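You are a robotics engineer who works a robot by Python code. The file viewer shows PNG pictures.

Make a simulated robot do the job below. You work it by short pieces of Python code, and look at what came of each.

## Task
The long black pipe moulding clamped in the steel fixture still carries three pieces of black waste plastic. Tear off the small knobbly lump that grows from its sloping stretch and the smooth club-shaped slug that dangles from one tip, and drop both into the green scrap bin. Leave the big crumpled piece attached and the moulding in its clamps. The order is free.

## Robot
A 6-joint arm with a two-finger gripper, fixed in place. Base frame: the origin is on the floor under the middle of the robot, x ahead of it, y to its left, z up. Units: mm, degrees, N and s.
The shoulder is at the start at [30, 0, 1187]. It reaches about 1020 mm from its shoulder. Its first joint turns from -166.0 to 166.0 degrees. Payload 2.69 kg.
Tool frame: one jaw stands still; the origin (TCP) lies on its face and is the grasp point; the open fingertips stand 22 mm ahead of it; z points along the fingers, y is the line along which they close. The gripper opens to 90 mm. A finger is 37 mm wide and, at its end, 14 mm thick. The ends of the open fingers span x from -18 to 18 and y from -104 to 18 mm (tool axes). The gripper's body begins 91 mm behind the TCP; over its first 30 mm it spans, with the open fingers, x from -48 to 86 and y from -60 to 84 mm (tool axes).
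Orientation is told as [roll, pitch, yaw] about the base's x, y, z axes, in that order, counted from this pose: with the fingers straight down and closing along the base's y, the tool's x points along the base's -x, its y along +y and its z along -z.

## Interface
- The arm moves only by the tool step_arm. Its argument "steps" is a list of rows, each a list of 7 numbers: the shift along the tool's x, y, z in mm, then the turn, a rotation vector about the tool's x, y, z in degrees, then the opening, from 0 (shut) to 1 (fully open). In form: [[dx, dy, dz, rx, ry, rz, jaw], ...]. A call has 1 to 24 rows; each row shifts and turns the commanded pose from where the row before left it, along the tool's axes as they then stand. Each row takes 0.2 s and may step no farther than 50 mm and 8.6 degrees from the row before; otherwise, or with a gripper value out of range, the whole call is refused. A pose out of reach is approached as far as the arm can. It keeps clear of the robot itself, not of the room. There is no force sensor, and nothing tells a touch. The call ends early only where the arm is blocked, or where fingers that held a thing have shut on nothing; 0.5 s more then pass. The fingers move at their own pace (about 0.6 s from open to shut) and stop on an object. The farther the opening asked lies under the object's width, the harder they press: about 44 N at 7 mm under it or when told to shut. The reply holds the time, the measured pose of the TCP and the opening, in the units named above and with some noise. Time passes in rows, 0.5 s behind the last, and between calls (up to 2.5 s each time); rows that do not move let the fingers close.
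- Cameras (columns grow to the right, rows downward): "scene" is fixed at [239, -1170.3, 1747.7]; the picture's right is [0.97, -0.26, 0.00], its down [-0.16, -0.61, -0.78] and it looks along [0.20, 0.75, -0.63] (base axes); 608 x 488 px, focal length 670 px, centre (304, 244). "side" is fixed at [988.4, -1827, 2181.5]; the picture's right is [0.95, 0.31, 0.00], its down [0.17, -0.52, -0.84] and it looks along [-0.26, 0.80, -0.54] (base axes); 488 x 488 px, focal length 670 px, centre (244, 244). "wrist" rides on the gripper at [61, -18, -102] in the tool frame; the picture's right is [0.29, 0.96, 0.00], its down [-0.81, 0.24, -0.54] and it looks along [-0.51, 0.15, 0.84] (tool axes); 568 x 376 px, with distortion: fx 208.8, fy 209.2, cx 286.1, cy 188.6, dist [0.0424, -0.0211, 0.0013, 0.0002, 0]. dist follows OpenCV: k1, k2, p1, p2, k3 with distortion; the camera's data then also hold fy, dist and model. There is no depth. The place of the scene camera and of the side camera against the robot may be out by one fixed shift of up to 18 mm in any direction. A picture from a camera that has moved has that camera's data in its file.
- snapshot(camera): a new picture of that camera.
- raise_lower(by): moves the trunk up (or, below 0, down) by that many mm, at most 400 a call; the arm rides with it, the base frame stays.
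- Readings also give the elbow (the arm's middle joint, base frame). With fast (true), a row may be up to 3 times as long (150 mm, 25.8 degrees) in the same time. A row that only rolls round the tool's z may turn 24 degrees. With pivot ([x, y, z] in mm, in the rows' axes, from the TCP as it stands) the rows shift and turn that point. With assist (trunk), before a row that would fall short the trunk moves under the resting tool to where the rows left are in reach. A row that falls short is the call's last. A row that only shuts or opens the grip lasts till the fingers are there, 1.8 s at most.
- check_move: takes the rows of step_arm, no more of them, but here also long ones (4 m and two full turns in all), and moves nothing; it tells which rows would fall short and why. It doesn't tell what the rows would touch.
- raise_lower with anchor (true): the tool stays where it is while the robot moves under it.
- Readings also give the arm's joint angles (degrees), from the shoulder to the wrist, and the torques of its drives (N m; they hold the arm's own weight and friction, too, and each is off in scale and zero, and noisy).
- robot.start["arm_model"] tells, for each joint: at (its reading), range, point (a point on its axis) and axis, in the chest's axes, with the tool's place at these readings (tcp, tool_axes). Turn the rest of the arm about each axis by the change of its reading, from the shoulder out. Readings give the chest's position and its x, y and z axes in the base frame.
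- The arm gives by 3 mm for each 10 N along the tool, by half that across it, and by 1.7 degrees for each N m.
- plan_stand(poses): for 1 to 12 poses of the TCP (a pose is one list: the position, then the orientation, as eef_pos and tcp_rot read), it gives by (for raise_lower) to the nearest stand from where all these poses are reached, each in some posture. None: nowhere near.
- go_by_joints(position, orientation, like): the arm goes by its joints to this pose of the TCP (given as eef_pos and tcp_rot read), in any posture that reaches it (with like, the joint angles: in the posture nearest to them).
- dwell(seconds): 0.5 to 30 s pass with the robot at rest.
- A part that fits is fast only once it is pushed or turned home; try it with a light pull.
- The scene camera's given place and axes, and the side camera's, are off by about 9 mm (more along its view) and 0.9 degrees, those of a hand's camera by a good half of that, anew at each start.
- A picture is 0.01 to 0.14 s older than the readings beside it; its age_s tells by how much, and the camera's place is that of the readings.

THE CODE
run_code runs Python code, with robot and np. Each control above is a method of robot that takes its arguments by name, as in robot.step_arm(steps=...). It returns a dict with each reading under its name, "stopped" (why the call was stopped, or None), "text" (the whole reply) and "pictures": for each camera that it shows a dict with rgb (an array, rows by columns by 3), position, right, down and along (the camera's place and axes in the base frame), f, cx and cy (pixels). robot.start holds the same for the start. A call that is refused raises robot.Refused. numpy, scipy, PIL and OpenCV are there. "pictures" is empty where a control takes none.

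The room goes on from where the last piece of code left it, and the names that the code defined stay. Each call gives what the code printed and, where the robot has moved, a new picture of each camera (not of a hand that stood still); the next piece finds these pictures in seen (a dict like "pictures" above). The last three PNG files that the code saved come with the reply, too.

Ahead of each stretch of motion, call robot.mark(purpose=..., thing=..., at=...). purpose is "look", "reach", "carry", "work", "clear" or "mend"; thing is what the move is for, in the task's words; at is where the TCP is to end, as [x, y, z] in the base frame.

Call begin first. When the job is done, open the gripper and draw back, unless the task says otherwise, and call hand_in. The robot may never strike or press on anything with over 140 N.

Request:
begin()

```text
The code runs in /workdir/runs/start0.
time_s: 0.0
eef_pos: [501.3, 281.8, 1153.5]
tcp_rot: [-0.1, 0.1, 0.1]
opening: 89.8
joint angles: [-30.9, 23.8, 0.0, 95.4, 0.0, 60.8, 31.0]
joint torques: [-0.68, -32.75, 0.49, -10.77, -0.07, 0.05, 0.02]
elbow: [200.0, 101.2, 1542.1]
trunk travel left (down, up): [-256.0, 284.0]
chest position: [3.3, 1.6, 1186.0]
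chest axes: [[1.0, 0.0, -0.0026], [0.0, 1.0, -0.0013], [0.0026, 0.0013, 1.0]]
at 0 s; pictures: scene, wrist, side
```

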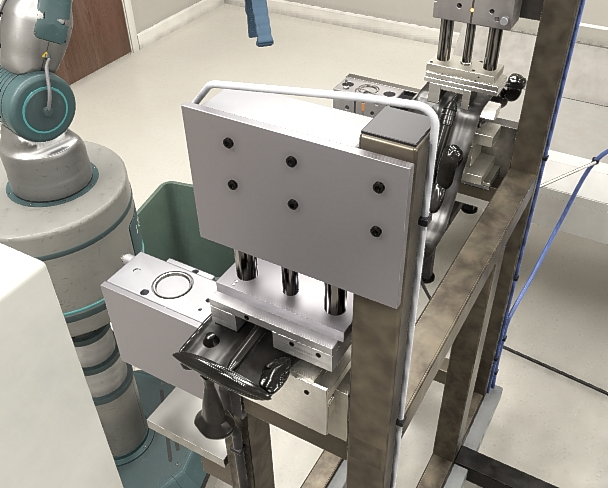

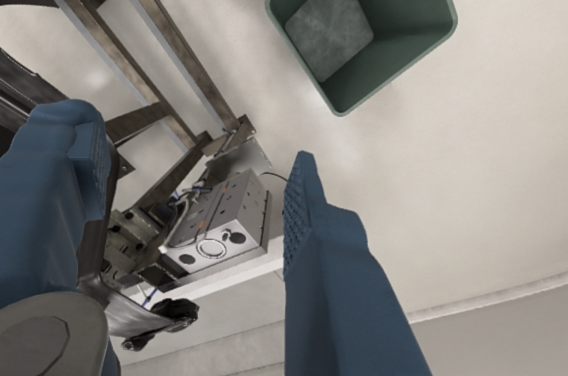

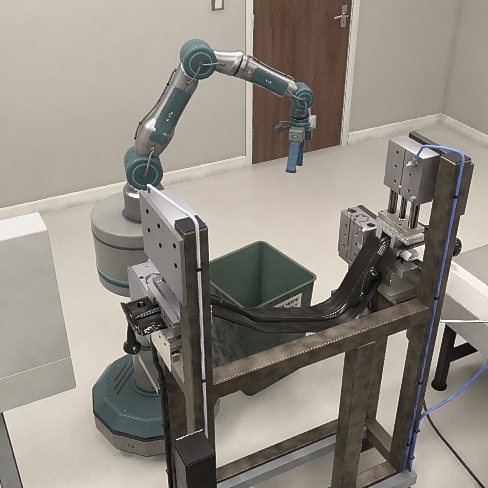

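```python
from PIL import Image
import cv2
print(robot.start.keys())
print(robot.start['arm_model'])
for k,p in robot.start['pictures'].items():
    print(k,{a:b for a,b in p.items() if a!='rgb'})
def zoom(p,box,s,fn):
    im=Image.fromarray(p['rgb'] if isinstance(p,dict) else p).crop(box)
    im=im.resize((int(im.width*s),int(im.height*s)),Image.LANCZOS); im.save(fn)
P=robot.start['pictures']
zoom(P['scene'],(380,0,580,300),4,'a.png')
zoom(P['scene'],(130,280,330,488),5,'b.png')
zoom(P['side'],(100,120,488,400),3,'c.png')
```

```text
dict_keys(['stopped', 'text', 'time_s', 'eef_pos', 'tcp_rot', 'opening', 'joint angles', 'joint torques', 'elbow', 'trunk travel left (down, up)', 'chest position', 'chest axes', 'pictures', 'arm_model'])
{'at': [-30.95, 23.8, 0.0, 95.35, -0.04, 60.76, 30.97], 'range': [[-164.0, 164.0], [-84.0, 118.0], [0.0, 0.0], [2.0, 147.0], [-164.0, 164.0], [-115.0, 115.0], [-172.0, 172.0]], 'point': [[27.3, -1.3, -172.4], [26.9, -1.6, 0.7], [68.7, 23.5, 112.2], [197.3, 100.7, 356.5], [303.7, 164.5, 333.0], [494.7, 279.0, 209.7], [495.0, 279.1, 139.7]], 'axis': [[0.0026, 0.0013, -1.0], [-0.5142, 0.8577, -0.0002], [0.0, 0.0, 0.0], [-0.5142, 0.8577, -0.0002], [0.7503, 0.4497, -0.4846], [-0.5145, 0.8575, -0.0009], [0.0043, 0.0016, -1.0]], 'slides': [False, False, False, False, False, False, False], 'tcp': [495.7, 279.3, -28.3], 'tool_axes': [[-1.0, 0.0, -0.0043], [0.0, 1.0, 0.0016], [0.0043, 0.0016, -1.0]]}
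scene {'position': array([  239. , -1170.3,  1747.7]), 'right': array([ 0.9657, -0.2597,  0.    ]), 'down': array([-0.1639, -0.6094, -0.7758]), 'along': array([ 0.2015,  0.7491, -0.631 ]), 'f': 670.4, 'cx': 304.0, 'cy': 244.0, 'age_s': 0.031}
wrist {'position': array([ 439.9,  264.4, 1256.2]), 'right': array([-2.889e-01,  9.574e-01,  9.000e-04]), 'down': array([0.8082, 0.2434, 0.5364]), 'along': array([ 0.5133,  0.1557, -0.844 ]), 'f': 208.8, 'cx': 286.1, 'cy': 188.6, 'fy': 209.2, 'dist': array([ 0.0424, -0.0211,  0.0013,  0.0002,  0.    ]), 'model': 'radial', 'age_s': 0.048}
side {'position': array([  988.4, -1827. ,  2181.5]), 'right': array([0.9504, 0.3111, 0.    ]), 'down': array([ 0.1688, -0.5155, -0.8401]), 'along': array([-0.2614,  0.7984, -0.5424]), 'f': 670.4, 'cx': 244.0, 'cy': 244.0, 'age_s': 0.039}
at 0 s; pictures: a.png, b.png, c.png
```

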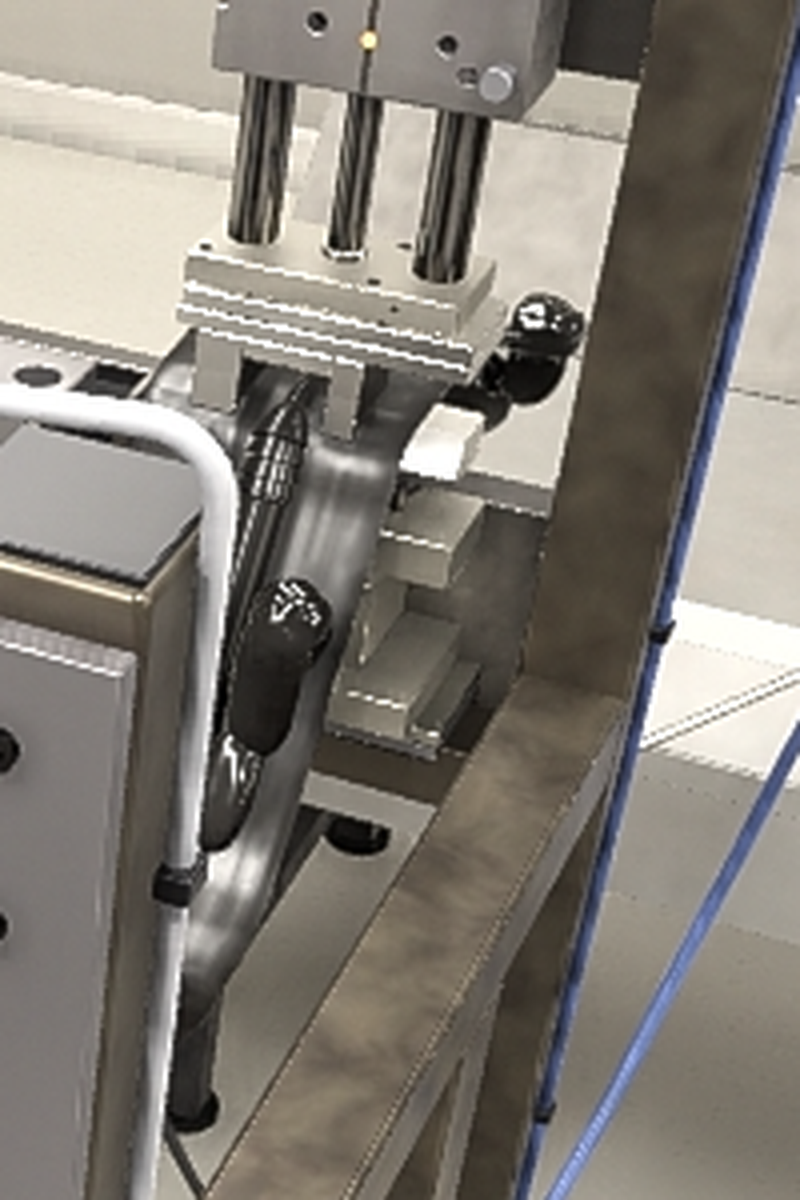

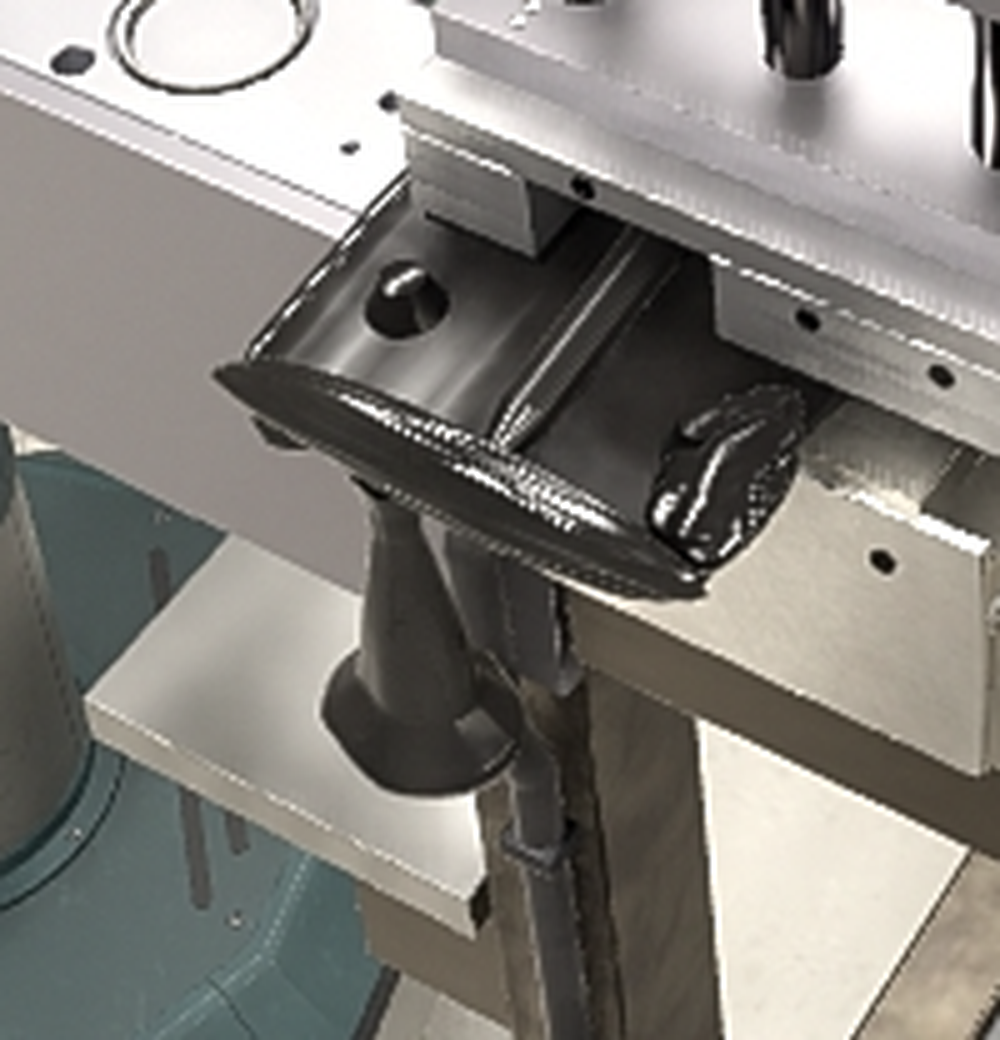

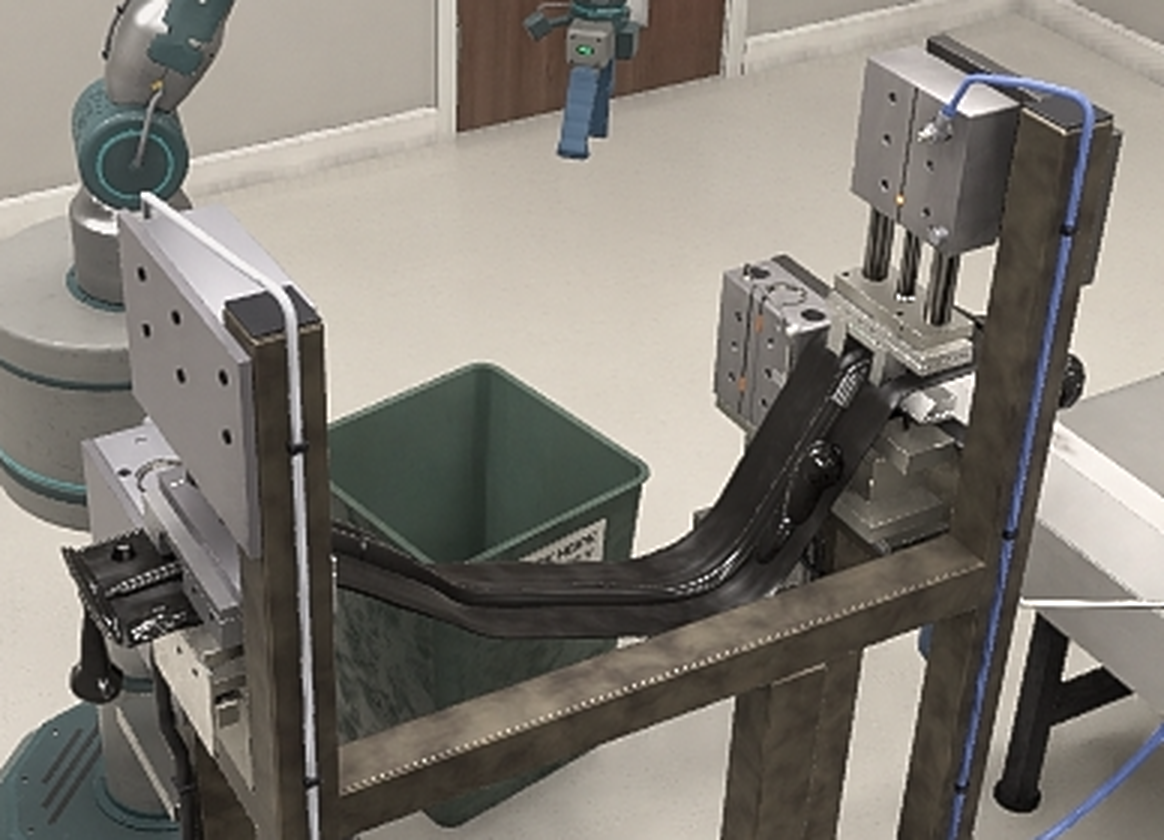

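```python
def snap(c,n=1):
    ims=[]
    for i in range(n):
        r=robot.snapshot(camera=c); p=r['pictures'][c]; ims.append(p['rgb'].astype(float))
    p=dict(p); p['rgb']=np.clip(np.mean(ims,0),0,255).round().astype(np.uint8); return p
S0={c:snap(c,4) for c in ['scene','side','wrist']}
def zoom(p,box,s,fn,g=0.7,grid=10):
    a=p['rgb'] if isinstance(p,dict) else p
    a=(255*(a/255.)**g).astype(np.uint8)
    im=Image.fromarray(a).crop(box)
    im=im.resize((int(im.width*s),int(im.height*s)),Image.BICUBIC)
    from PIL import ImageDraw
    d=ImageDraw.Draw(im)
    if grid:
        for u in range(-(-box[0]//grid)*grid,box[2],grid):
            x=(u+.5-box[0])*s; d.line([(x,0),(x,6)],fill='red'); d.text((x-8,7),str(u),fill='red')
        for v in range(-(-box[1]//grid)*grid,box[3],grid):
            y=(v+.5-box[1])*s; d.line([(0,y),(6,y)],fill='red'); d.text((8,y-5),str(v),fill='red')
        for u in range(-(-box[0]//grid)*grid,box[2],grid):
            for v in range(-(-box[1]//grid)*grid,box[3],grid):
                x=(u+.5-box[0])*s;y=(v+.5-box[1])*s; d.ellipse([x-1,y-1,x+1,y+1],fill='red')
    im.save(fn); return im
zoom(S0['side'],(320,200,470,340),7,'a.png')
zoom(S0['side'],(100,250,220,380),8,'b.png')
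zoom(S0['wrist'],(0,130,300,376),4,'c.png',grid=20)
```

```text
at 0 s; pictures: a.png, b.png, c.png
```

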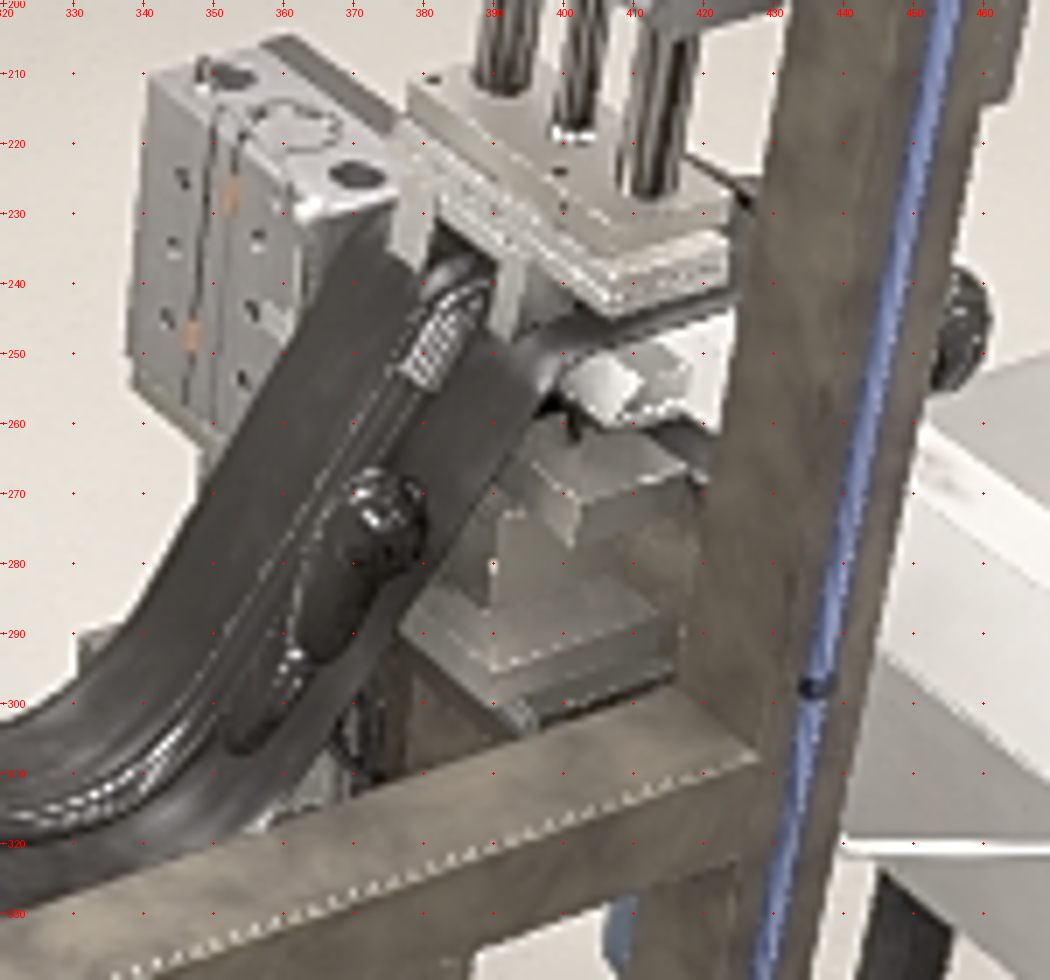

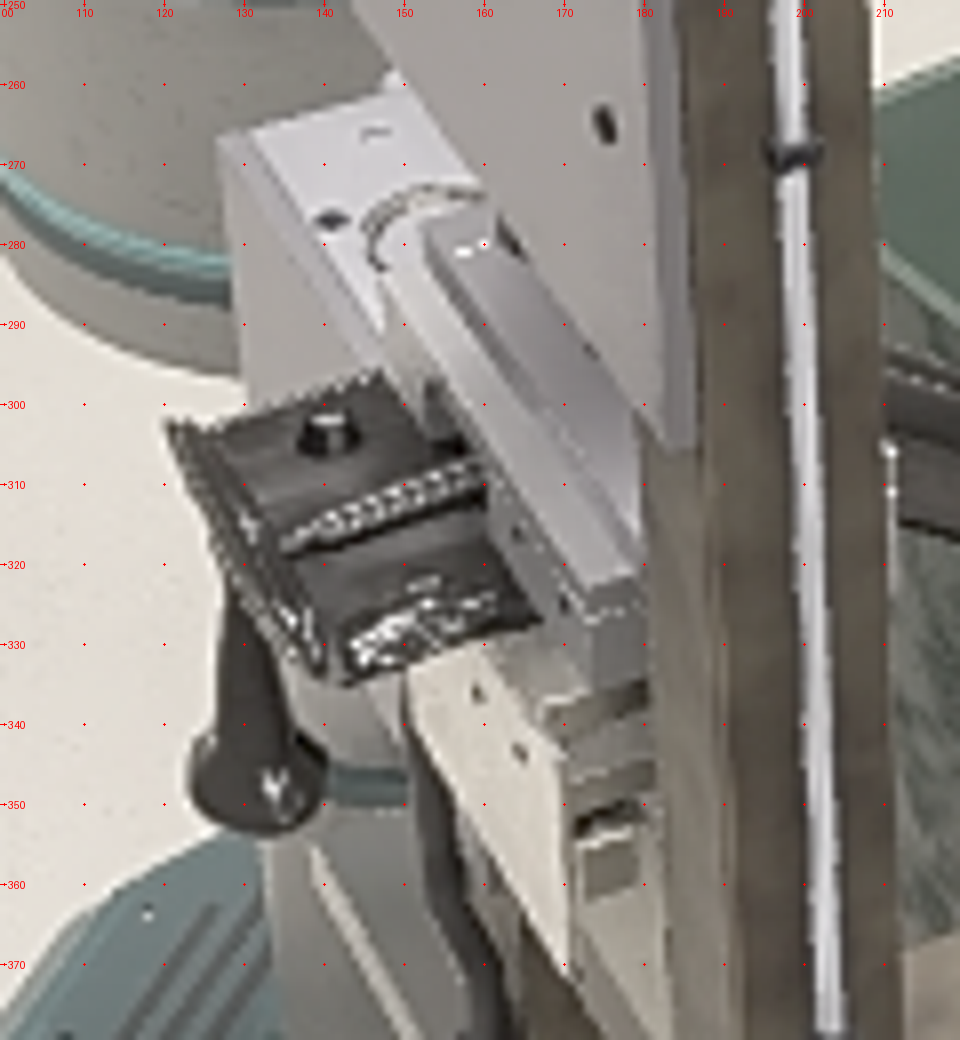

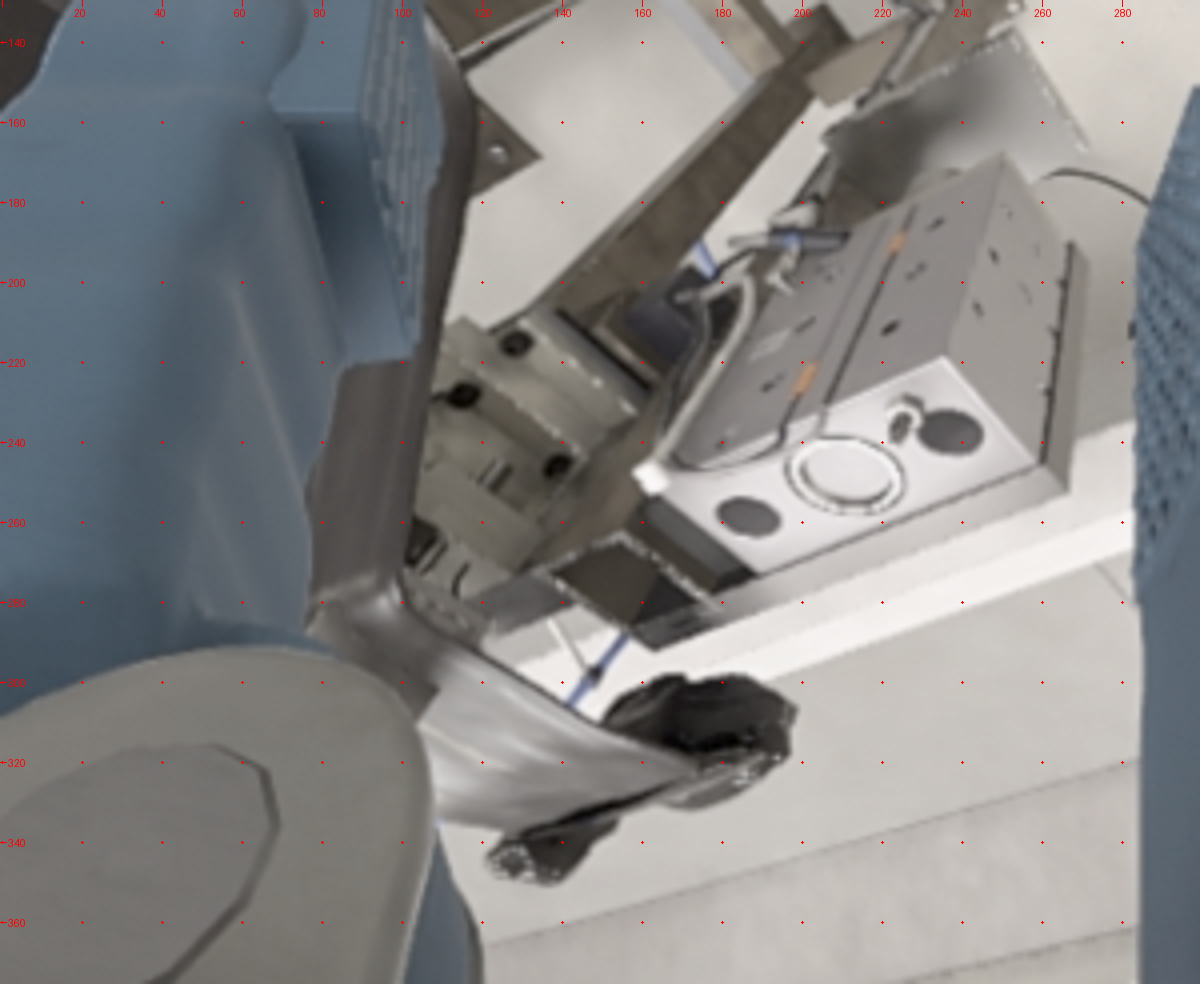

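```python
zoom(S0['scene'],(400,50,540,240),6,'a.png')
zoom(S0['scene'],(150,300,320,460),6,'b.png')
zoom(S0['scene'],(220,0,440,160),5,'c.png')
```

```text
at 0 s; pictures: a.png, b.png, c.png
```

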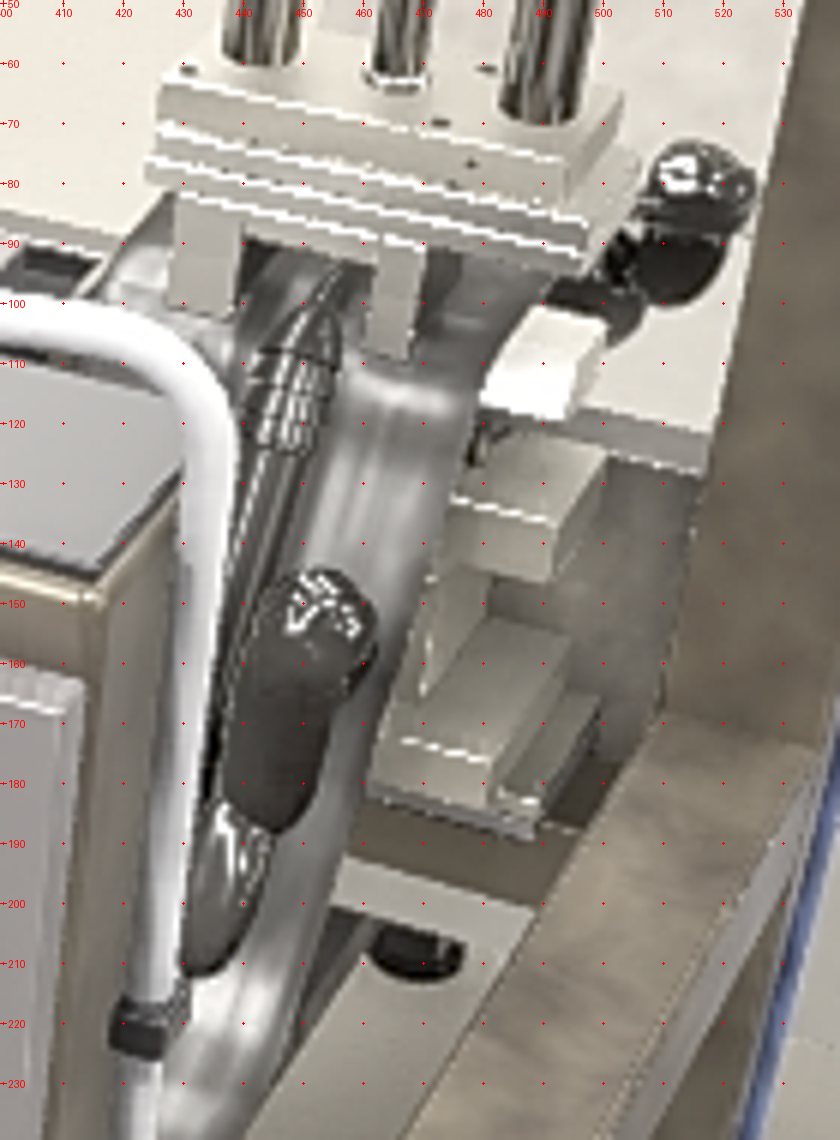

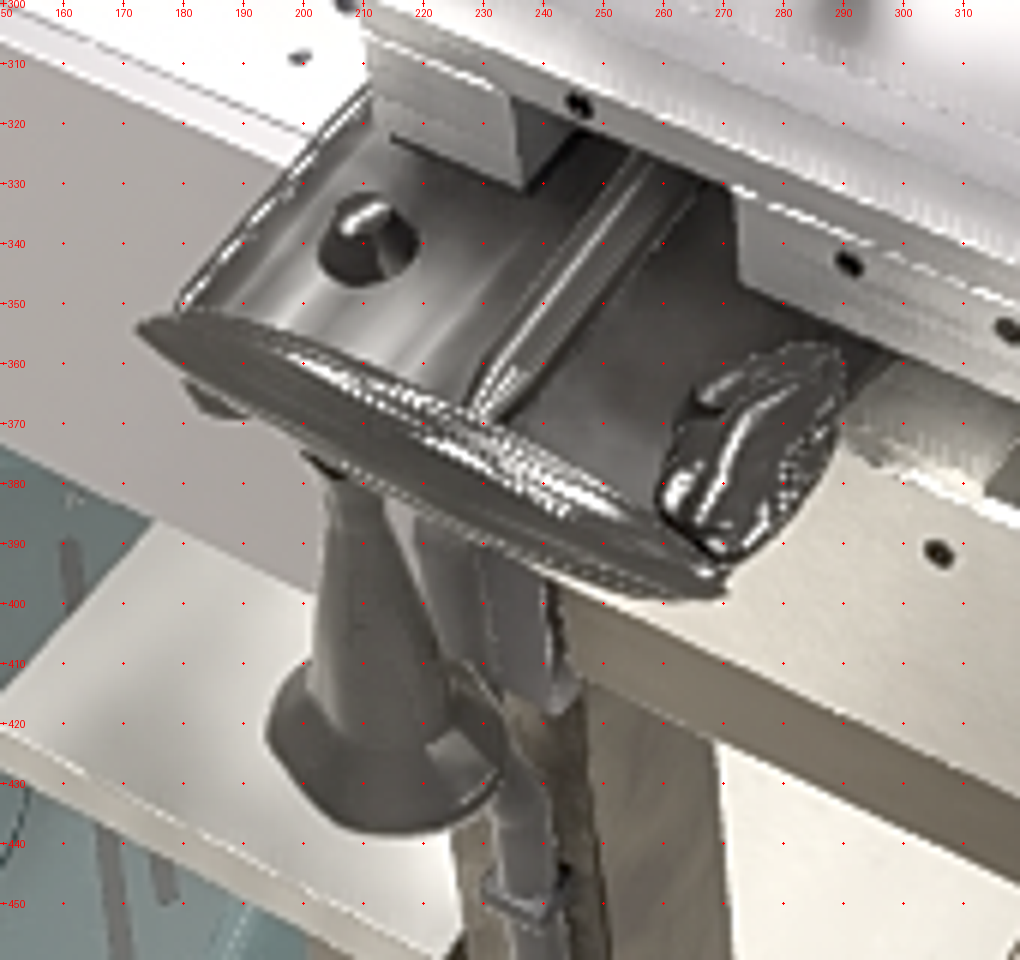

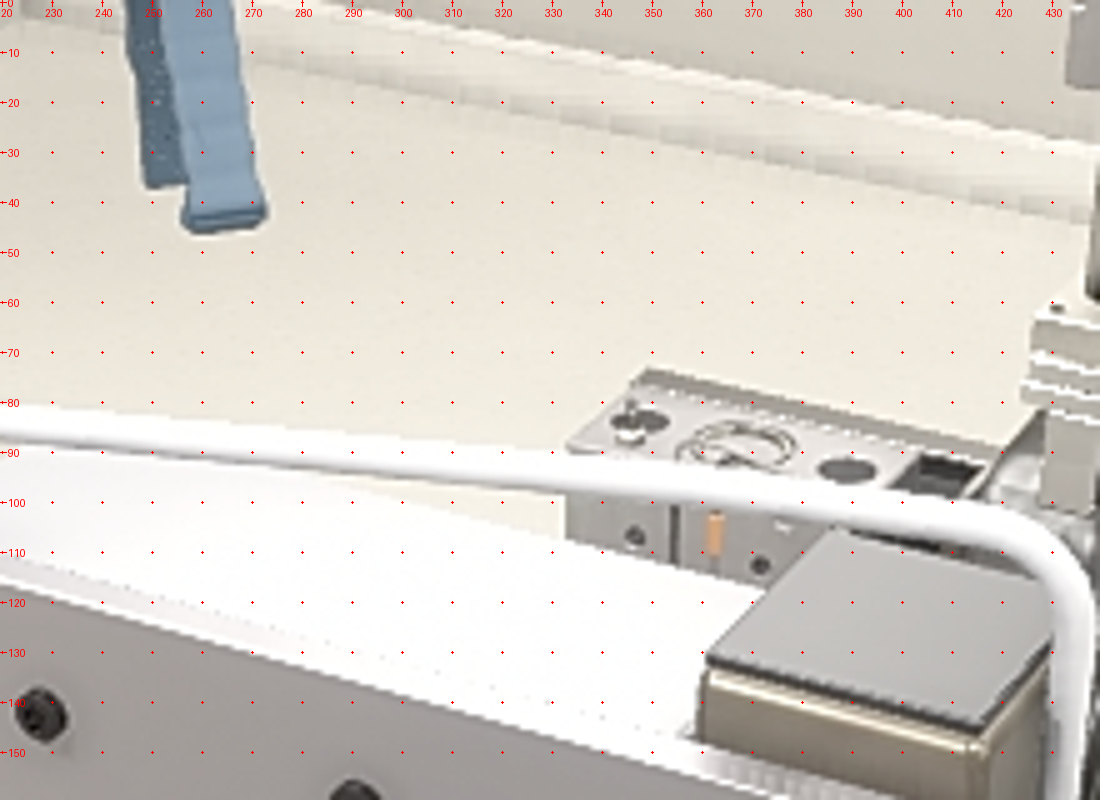

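```python
np.set_printoptions(precision=1,suppress=True,linewidth=150)
from scipy.spatial.transform import Rotation as Rot
def ray(p,uv):
    if 'dist' in p:
        K=np.array([[p['f'],0,p['cx']],[0,p['fy'],p['cy']],[0,0,1]])
        x,y=cv2.undistortPoints(np.array([[uv]],float),K,np.array(p['dist'])).ravel()
    else: x,y=(uv[0]-p['cx'])/p['f'],(uv[1]-p['cy'])/p['f']
    d=x*np.array(p['right'])+y*np.array(p['down'])+np.array(p['along'])
    return np.array(p['position'],float),d/np.linalg.norm(d)
def proj(p,X):
    X=np.atleast_2d(np.array(X,float))-p['position']
    c=np.stack([X@p['right'],X@p['down'],X@p['along']],1)
    if 'dist' in p:
        K=np.array([[p['f'],0,p['cx']],[0,p['fy'],p['cy']],[0,0,1]])
        return cv2.projectPoints(c,np.zeros(3),np.zeros(3),K,np.array(p['dist']))[0].reshape(-1,2).squeeze()
    return np.stack([p['f']*c[:,0]/c[:,2]+p['cx'],p['f']*c[:,1]/c[:,2]+p['cy']],1).squeeze()
def tri(*obs):
    A=np.zeros((3,3));b=np.zeros(3)
    for p,uv in obs:
        o,d=ray(p,uv);M=np.eye(3)-np.outer(d,d);A+=M;b+=M@o
    X=np.linalg.solve(A,b)
    return X,[proj(p,X)-uv for p,uv in obs]
sc,sd,wr=S0['scene'],S0['side'],S0['wrist']
pts={'lump head':((452.5,156),(373.5,274)),'lump body low':((445,188),(365,294)),'tail low':((433,212),(354,307)),
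'club ball':((214,421),(131.5,346)),'club neck':((208,381),(129,324)),'tip corner L':((172,354),(120,302.5)),'tip corner R':((271,397),(139,334)),'pin':((211,339),(140.5,304)),
'bigknob':((516,81),(455,243)),'cyl hole1':((347.5,84),(352.5,210.5)),'cyl hole2':((389,93.5),(370.3,224.5)),'orange':((362.5,106.5),(352.5,227.5))}
for k,(a,b) in pts.items(): print(k,*tri((sc,a),(sd,b)))
for k,w in {'cyl hole1':(237,237.5),'cyl hole2':(186.5,258.5),'orange':(200.5,224)}.items():
    print(k,*tri((sc,pts[k][0]),(sd,pts[k][1]),(wr,w)))
T=np.array(robot.start['eef_pos'])
for y in (0,14,-90,-104):
    for x in(-18,18):
        X=T+[x,y,-22]; print(x,y,proj(sc,X),proj(sd,X),proj(wr,X))
zoom(S0['side'],(260,70,340,190),8,'a.png')
zoom(S0['side'],(0,0,488,488),2.5,'b.png',grid=20,g=0.9)
zoom(S0['scene'],(0,0,608,488),2.2,'c.png',grid=20,g=0.9)
```

```text
lump head [ 844.4 -108.8 1004.2] [array([0.9, 6.1]), array([ 0.7, -4.1])]
lump body low [ 828.5 -127.4  938.4] [array([0.8, 6.4]), array([ 0.9, -4.3])]
tail low [ 801.4 -141.   890.7] [array([0.7, 6.3]), array([ 1. , -4.2])]
club ball [ 263.  -588.8  951.9] [array([-0.9,  7.3]), array([ 2. , -3.1])]
club neck [ 262.5 -585.2 1030.6] [array([-0.7,  9.7]), array([ 2.3, -4.2])]
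tip corner L [ 223.1 -556.3 1069.3] [array([-0.4,  7.2]), array([ 1.6, -3.1])]
tip corner R [ 332.5 -663.4 1074.4] [array([-0.6,  8.3]), array([ 2. , -3.5])]
pin [ 277.3 -542.3 1067.7] [array([-0.2,  7.4]), array([ 1.5, -3.4])]
bigknob [1065.2   51.5 1066.8] [array([1.2, 7. ]), array([ 0.4, -5.1])]
cyl hole1 [ 718.1  205.2 1034. ] [array([1.3, 5.7]), array([ 0.2, -3.9])]
cyl hole2 [ 792.2  127.5 1036.8] [array([1.3, 6.1]), array([ 0.3, -4.2])]
orange [ 733.3  137.4 1007.5] [array([1.2, 5.8]), array([ 0.3, -4. ])]
cyl hole1 [ 720.6  256.9 1004.1] [array([-4.8,  7.6]), array([ 2.8, -3.3]), array([-3.2,  4.2])]
cyl hole2 [ 797.5  178.  1005.7] [array([-5.3,  8.3]), array([ 3.3, -3.3]), array([-3.7,  4.4])]
orange [736.3 187.9 976. ] [array([-5.2,  7.8]), array([ 3. , -3.2]), array([-3.4,  4.2])]
-18 0 [242.   47.6] [293.5 162.4] [292.5 144.3]
18 0 [257.5  46. ] [303.3 163.8] [277.1 190.7]
-18 14 [240.8  45.3] [294.5 160.8] [313.6 150.4]
18 14 [256.2  43.6] [304.3 162.2] [295.8 195.4]
-18 -90 [249.8  63.8] [286.9 173.3] [135.9  98.1]
18 -90 [266.  62.] [297.  174.8] [140.5 156.6]
-18 -104 [251.1  66.4] [285.8 175.1] [107.7  89.9]
18 -104 [267.4  64.6] [296.  176.6] [116.1 150.5]
at 0 s; pictures: a.png, b.png, c.png
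```

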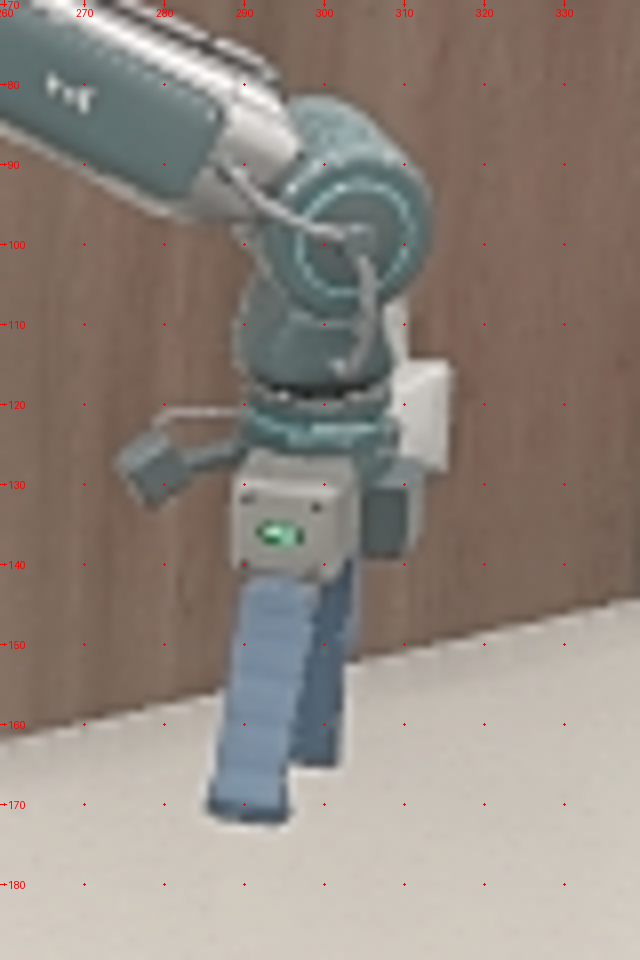

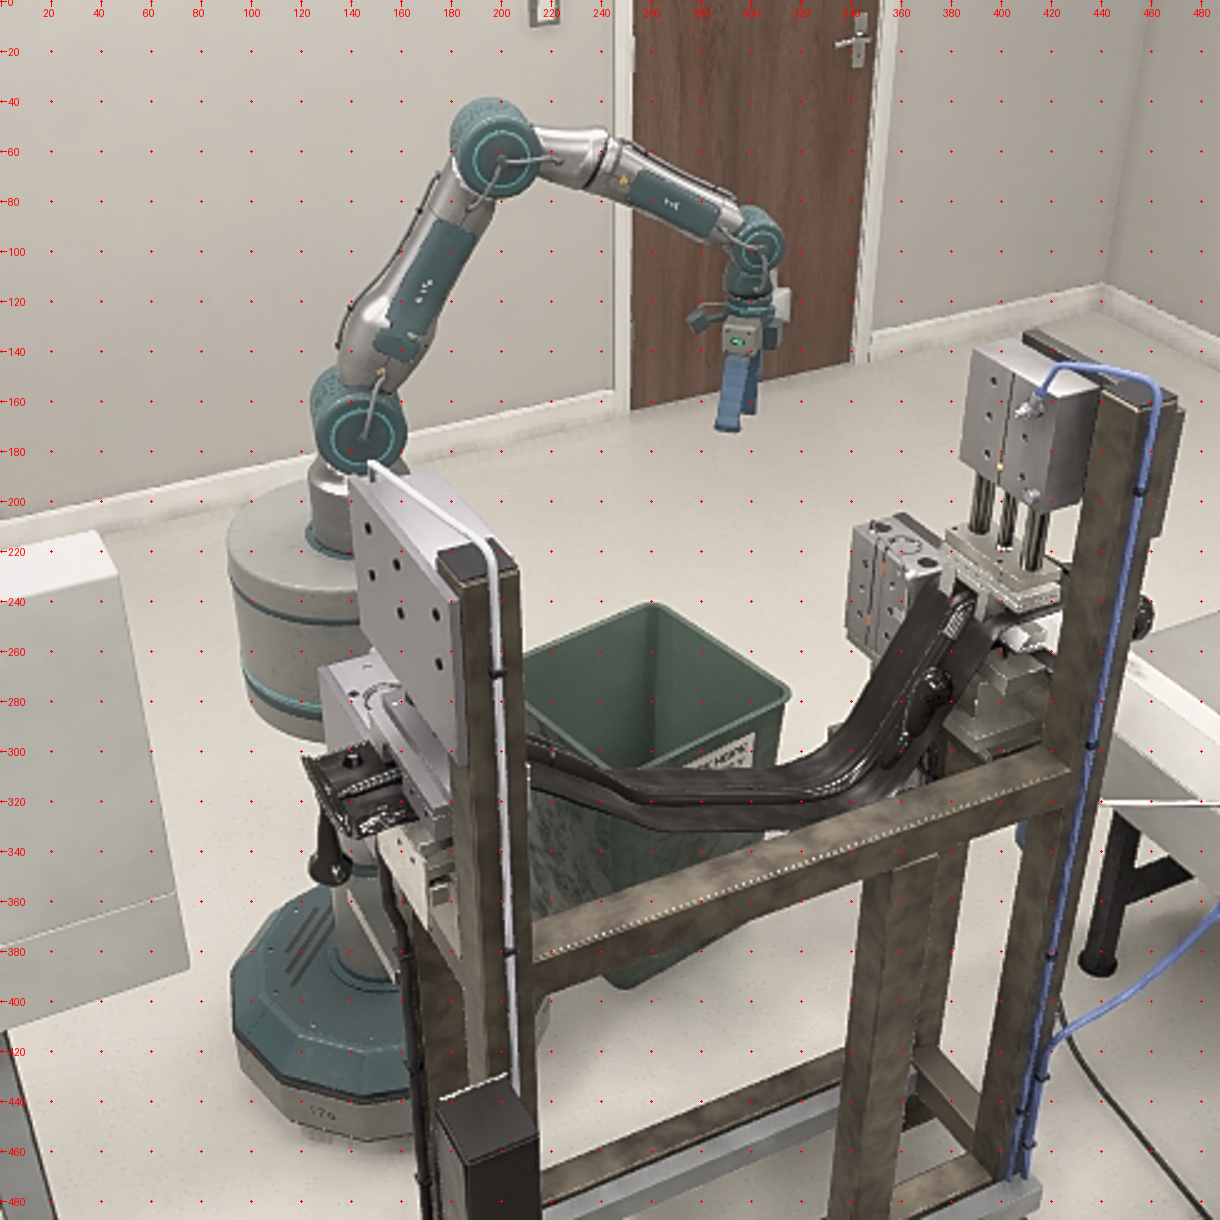

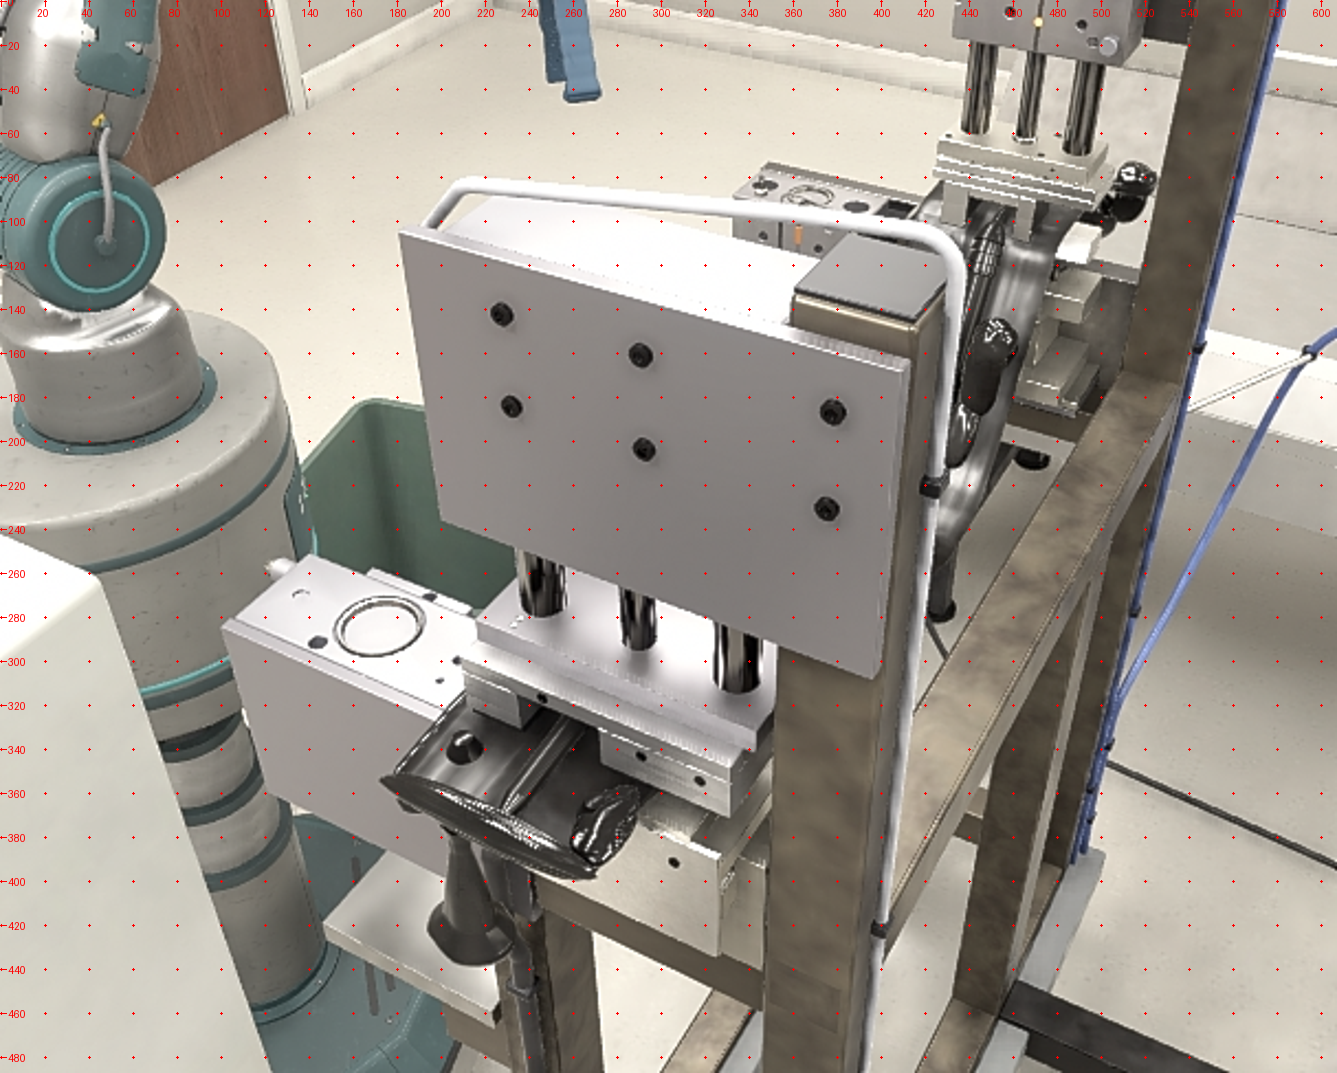

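```python
zoom(S0['side'],(120,170,230,310),8,'a.png')
zoom(S0['side'],(370,120,480,240),8,'b.png')
zoom(S0['scene'],(420,0,560,110),8,'c.png')
```

```text
at 0 s; pictures: a.png, b.png, c.png
```

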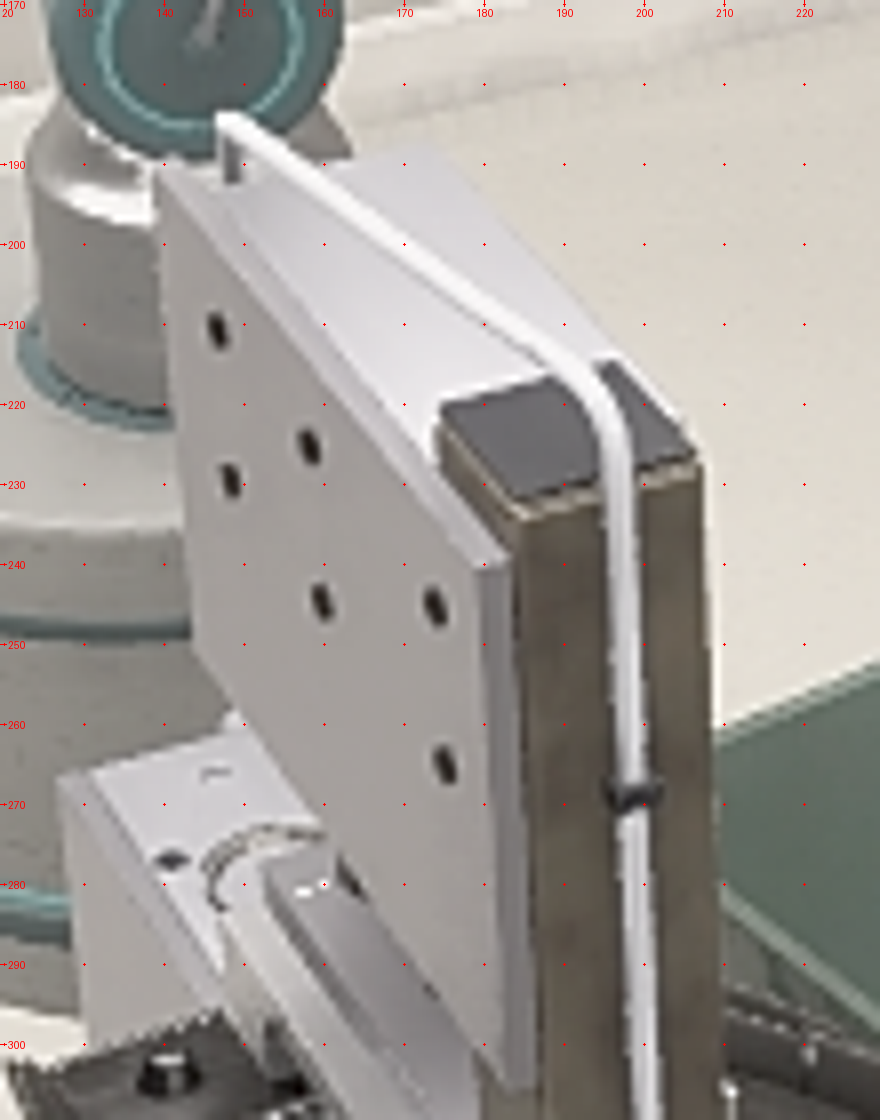

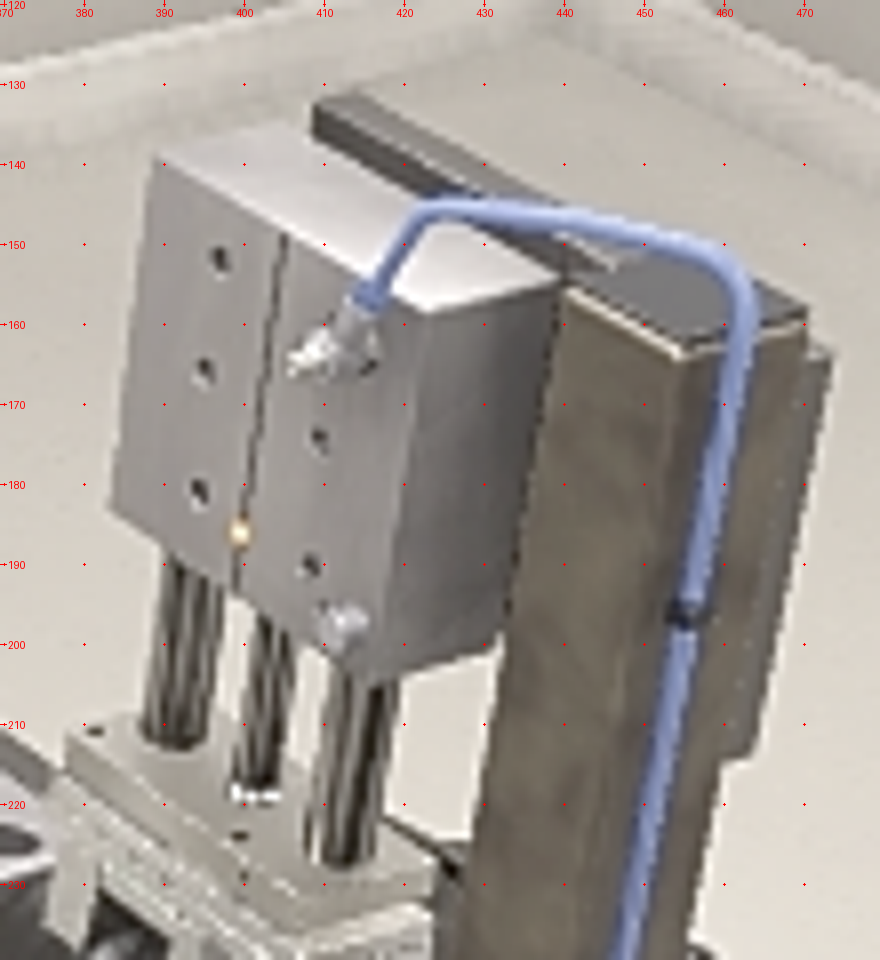

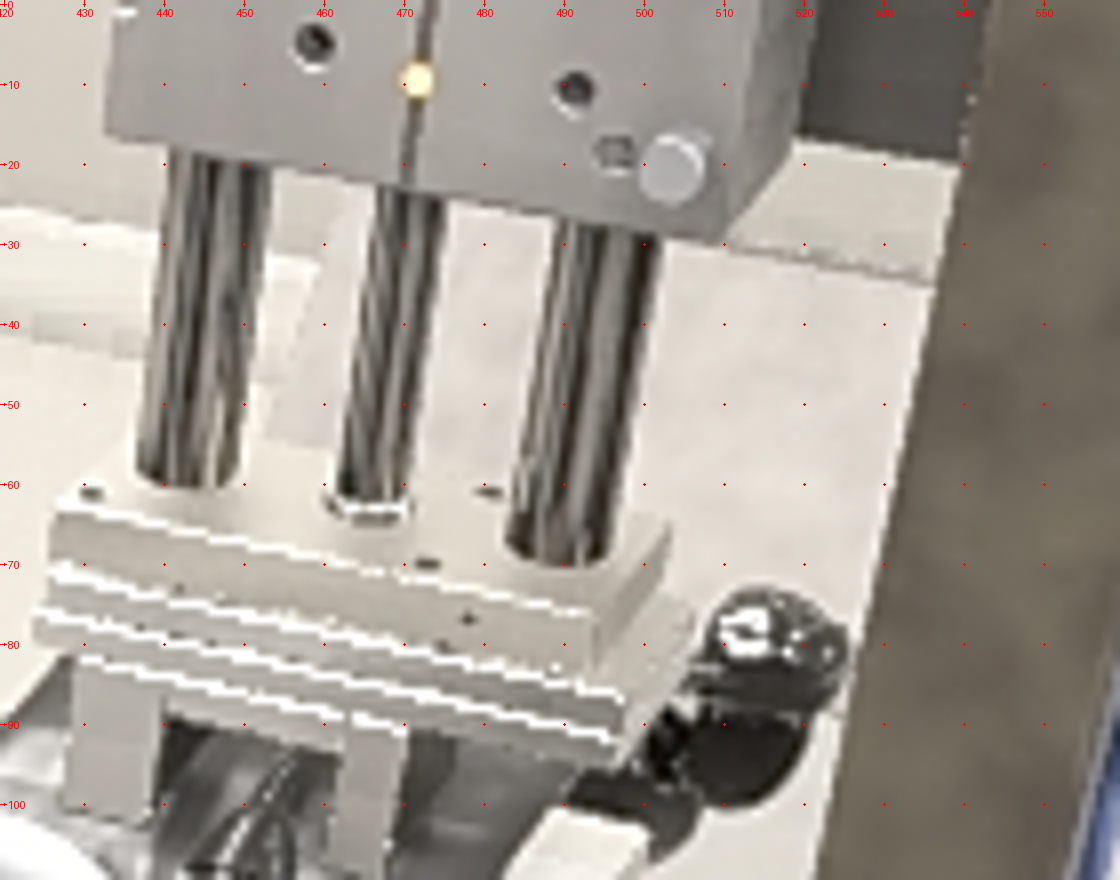

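```python
zoom(S0['wrist'],(0,0,300,200),4,'a.png',grid=20)
zoom(S0['wrist'],(240,0,480,290),4,'b.png',grid=20)
zoom(S0['side'],(200,230,330,400),6,'c.png')
```

```text
at 0 s; pictures: a.png, b.png, c.png
```

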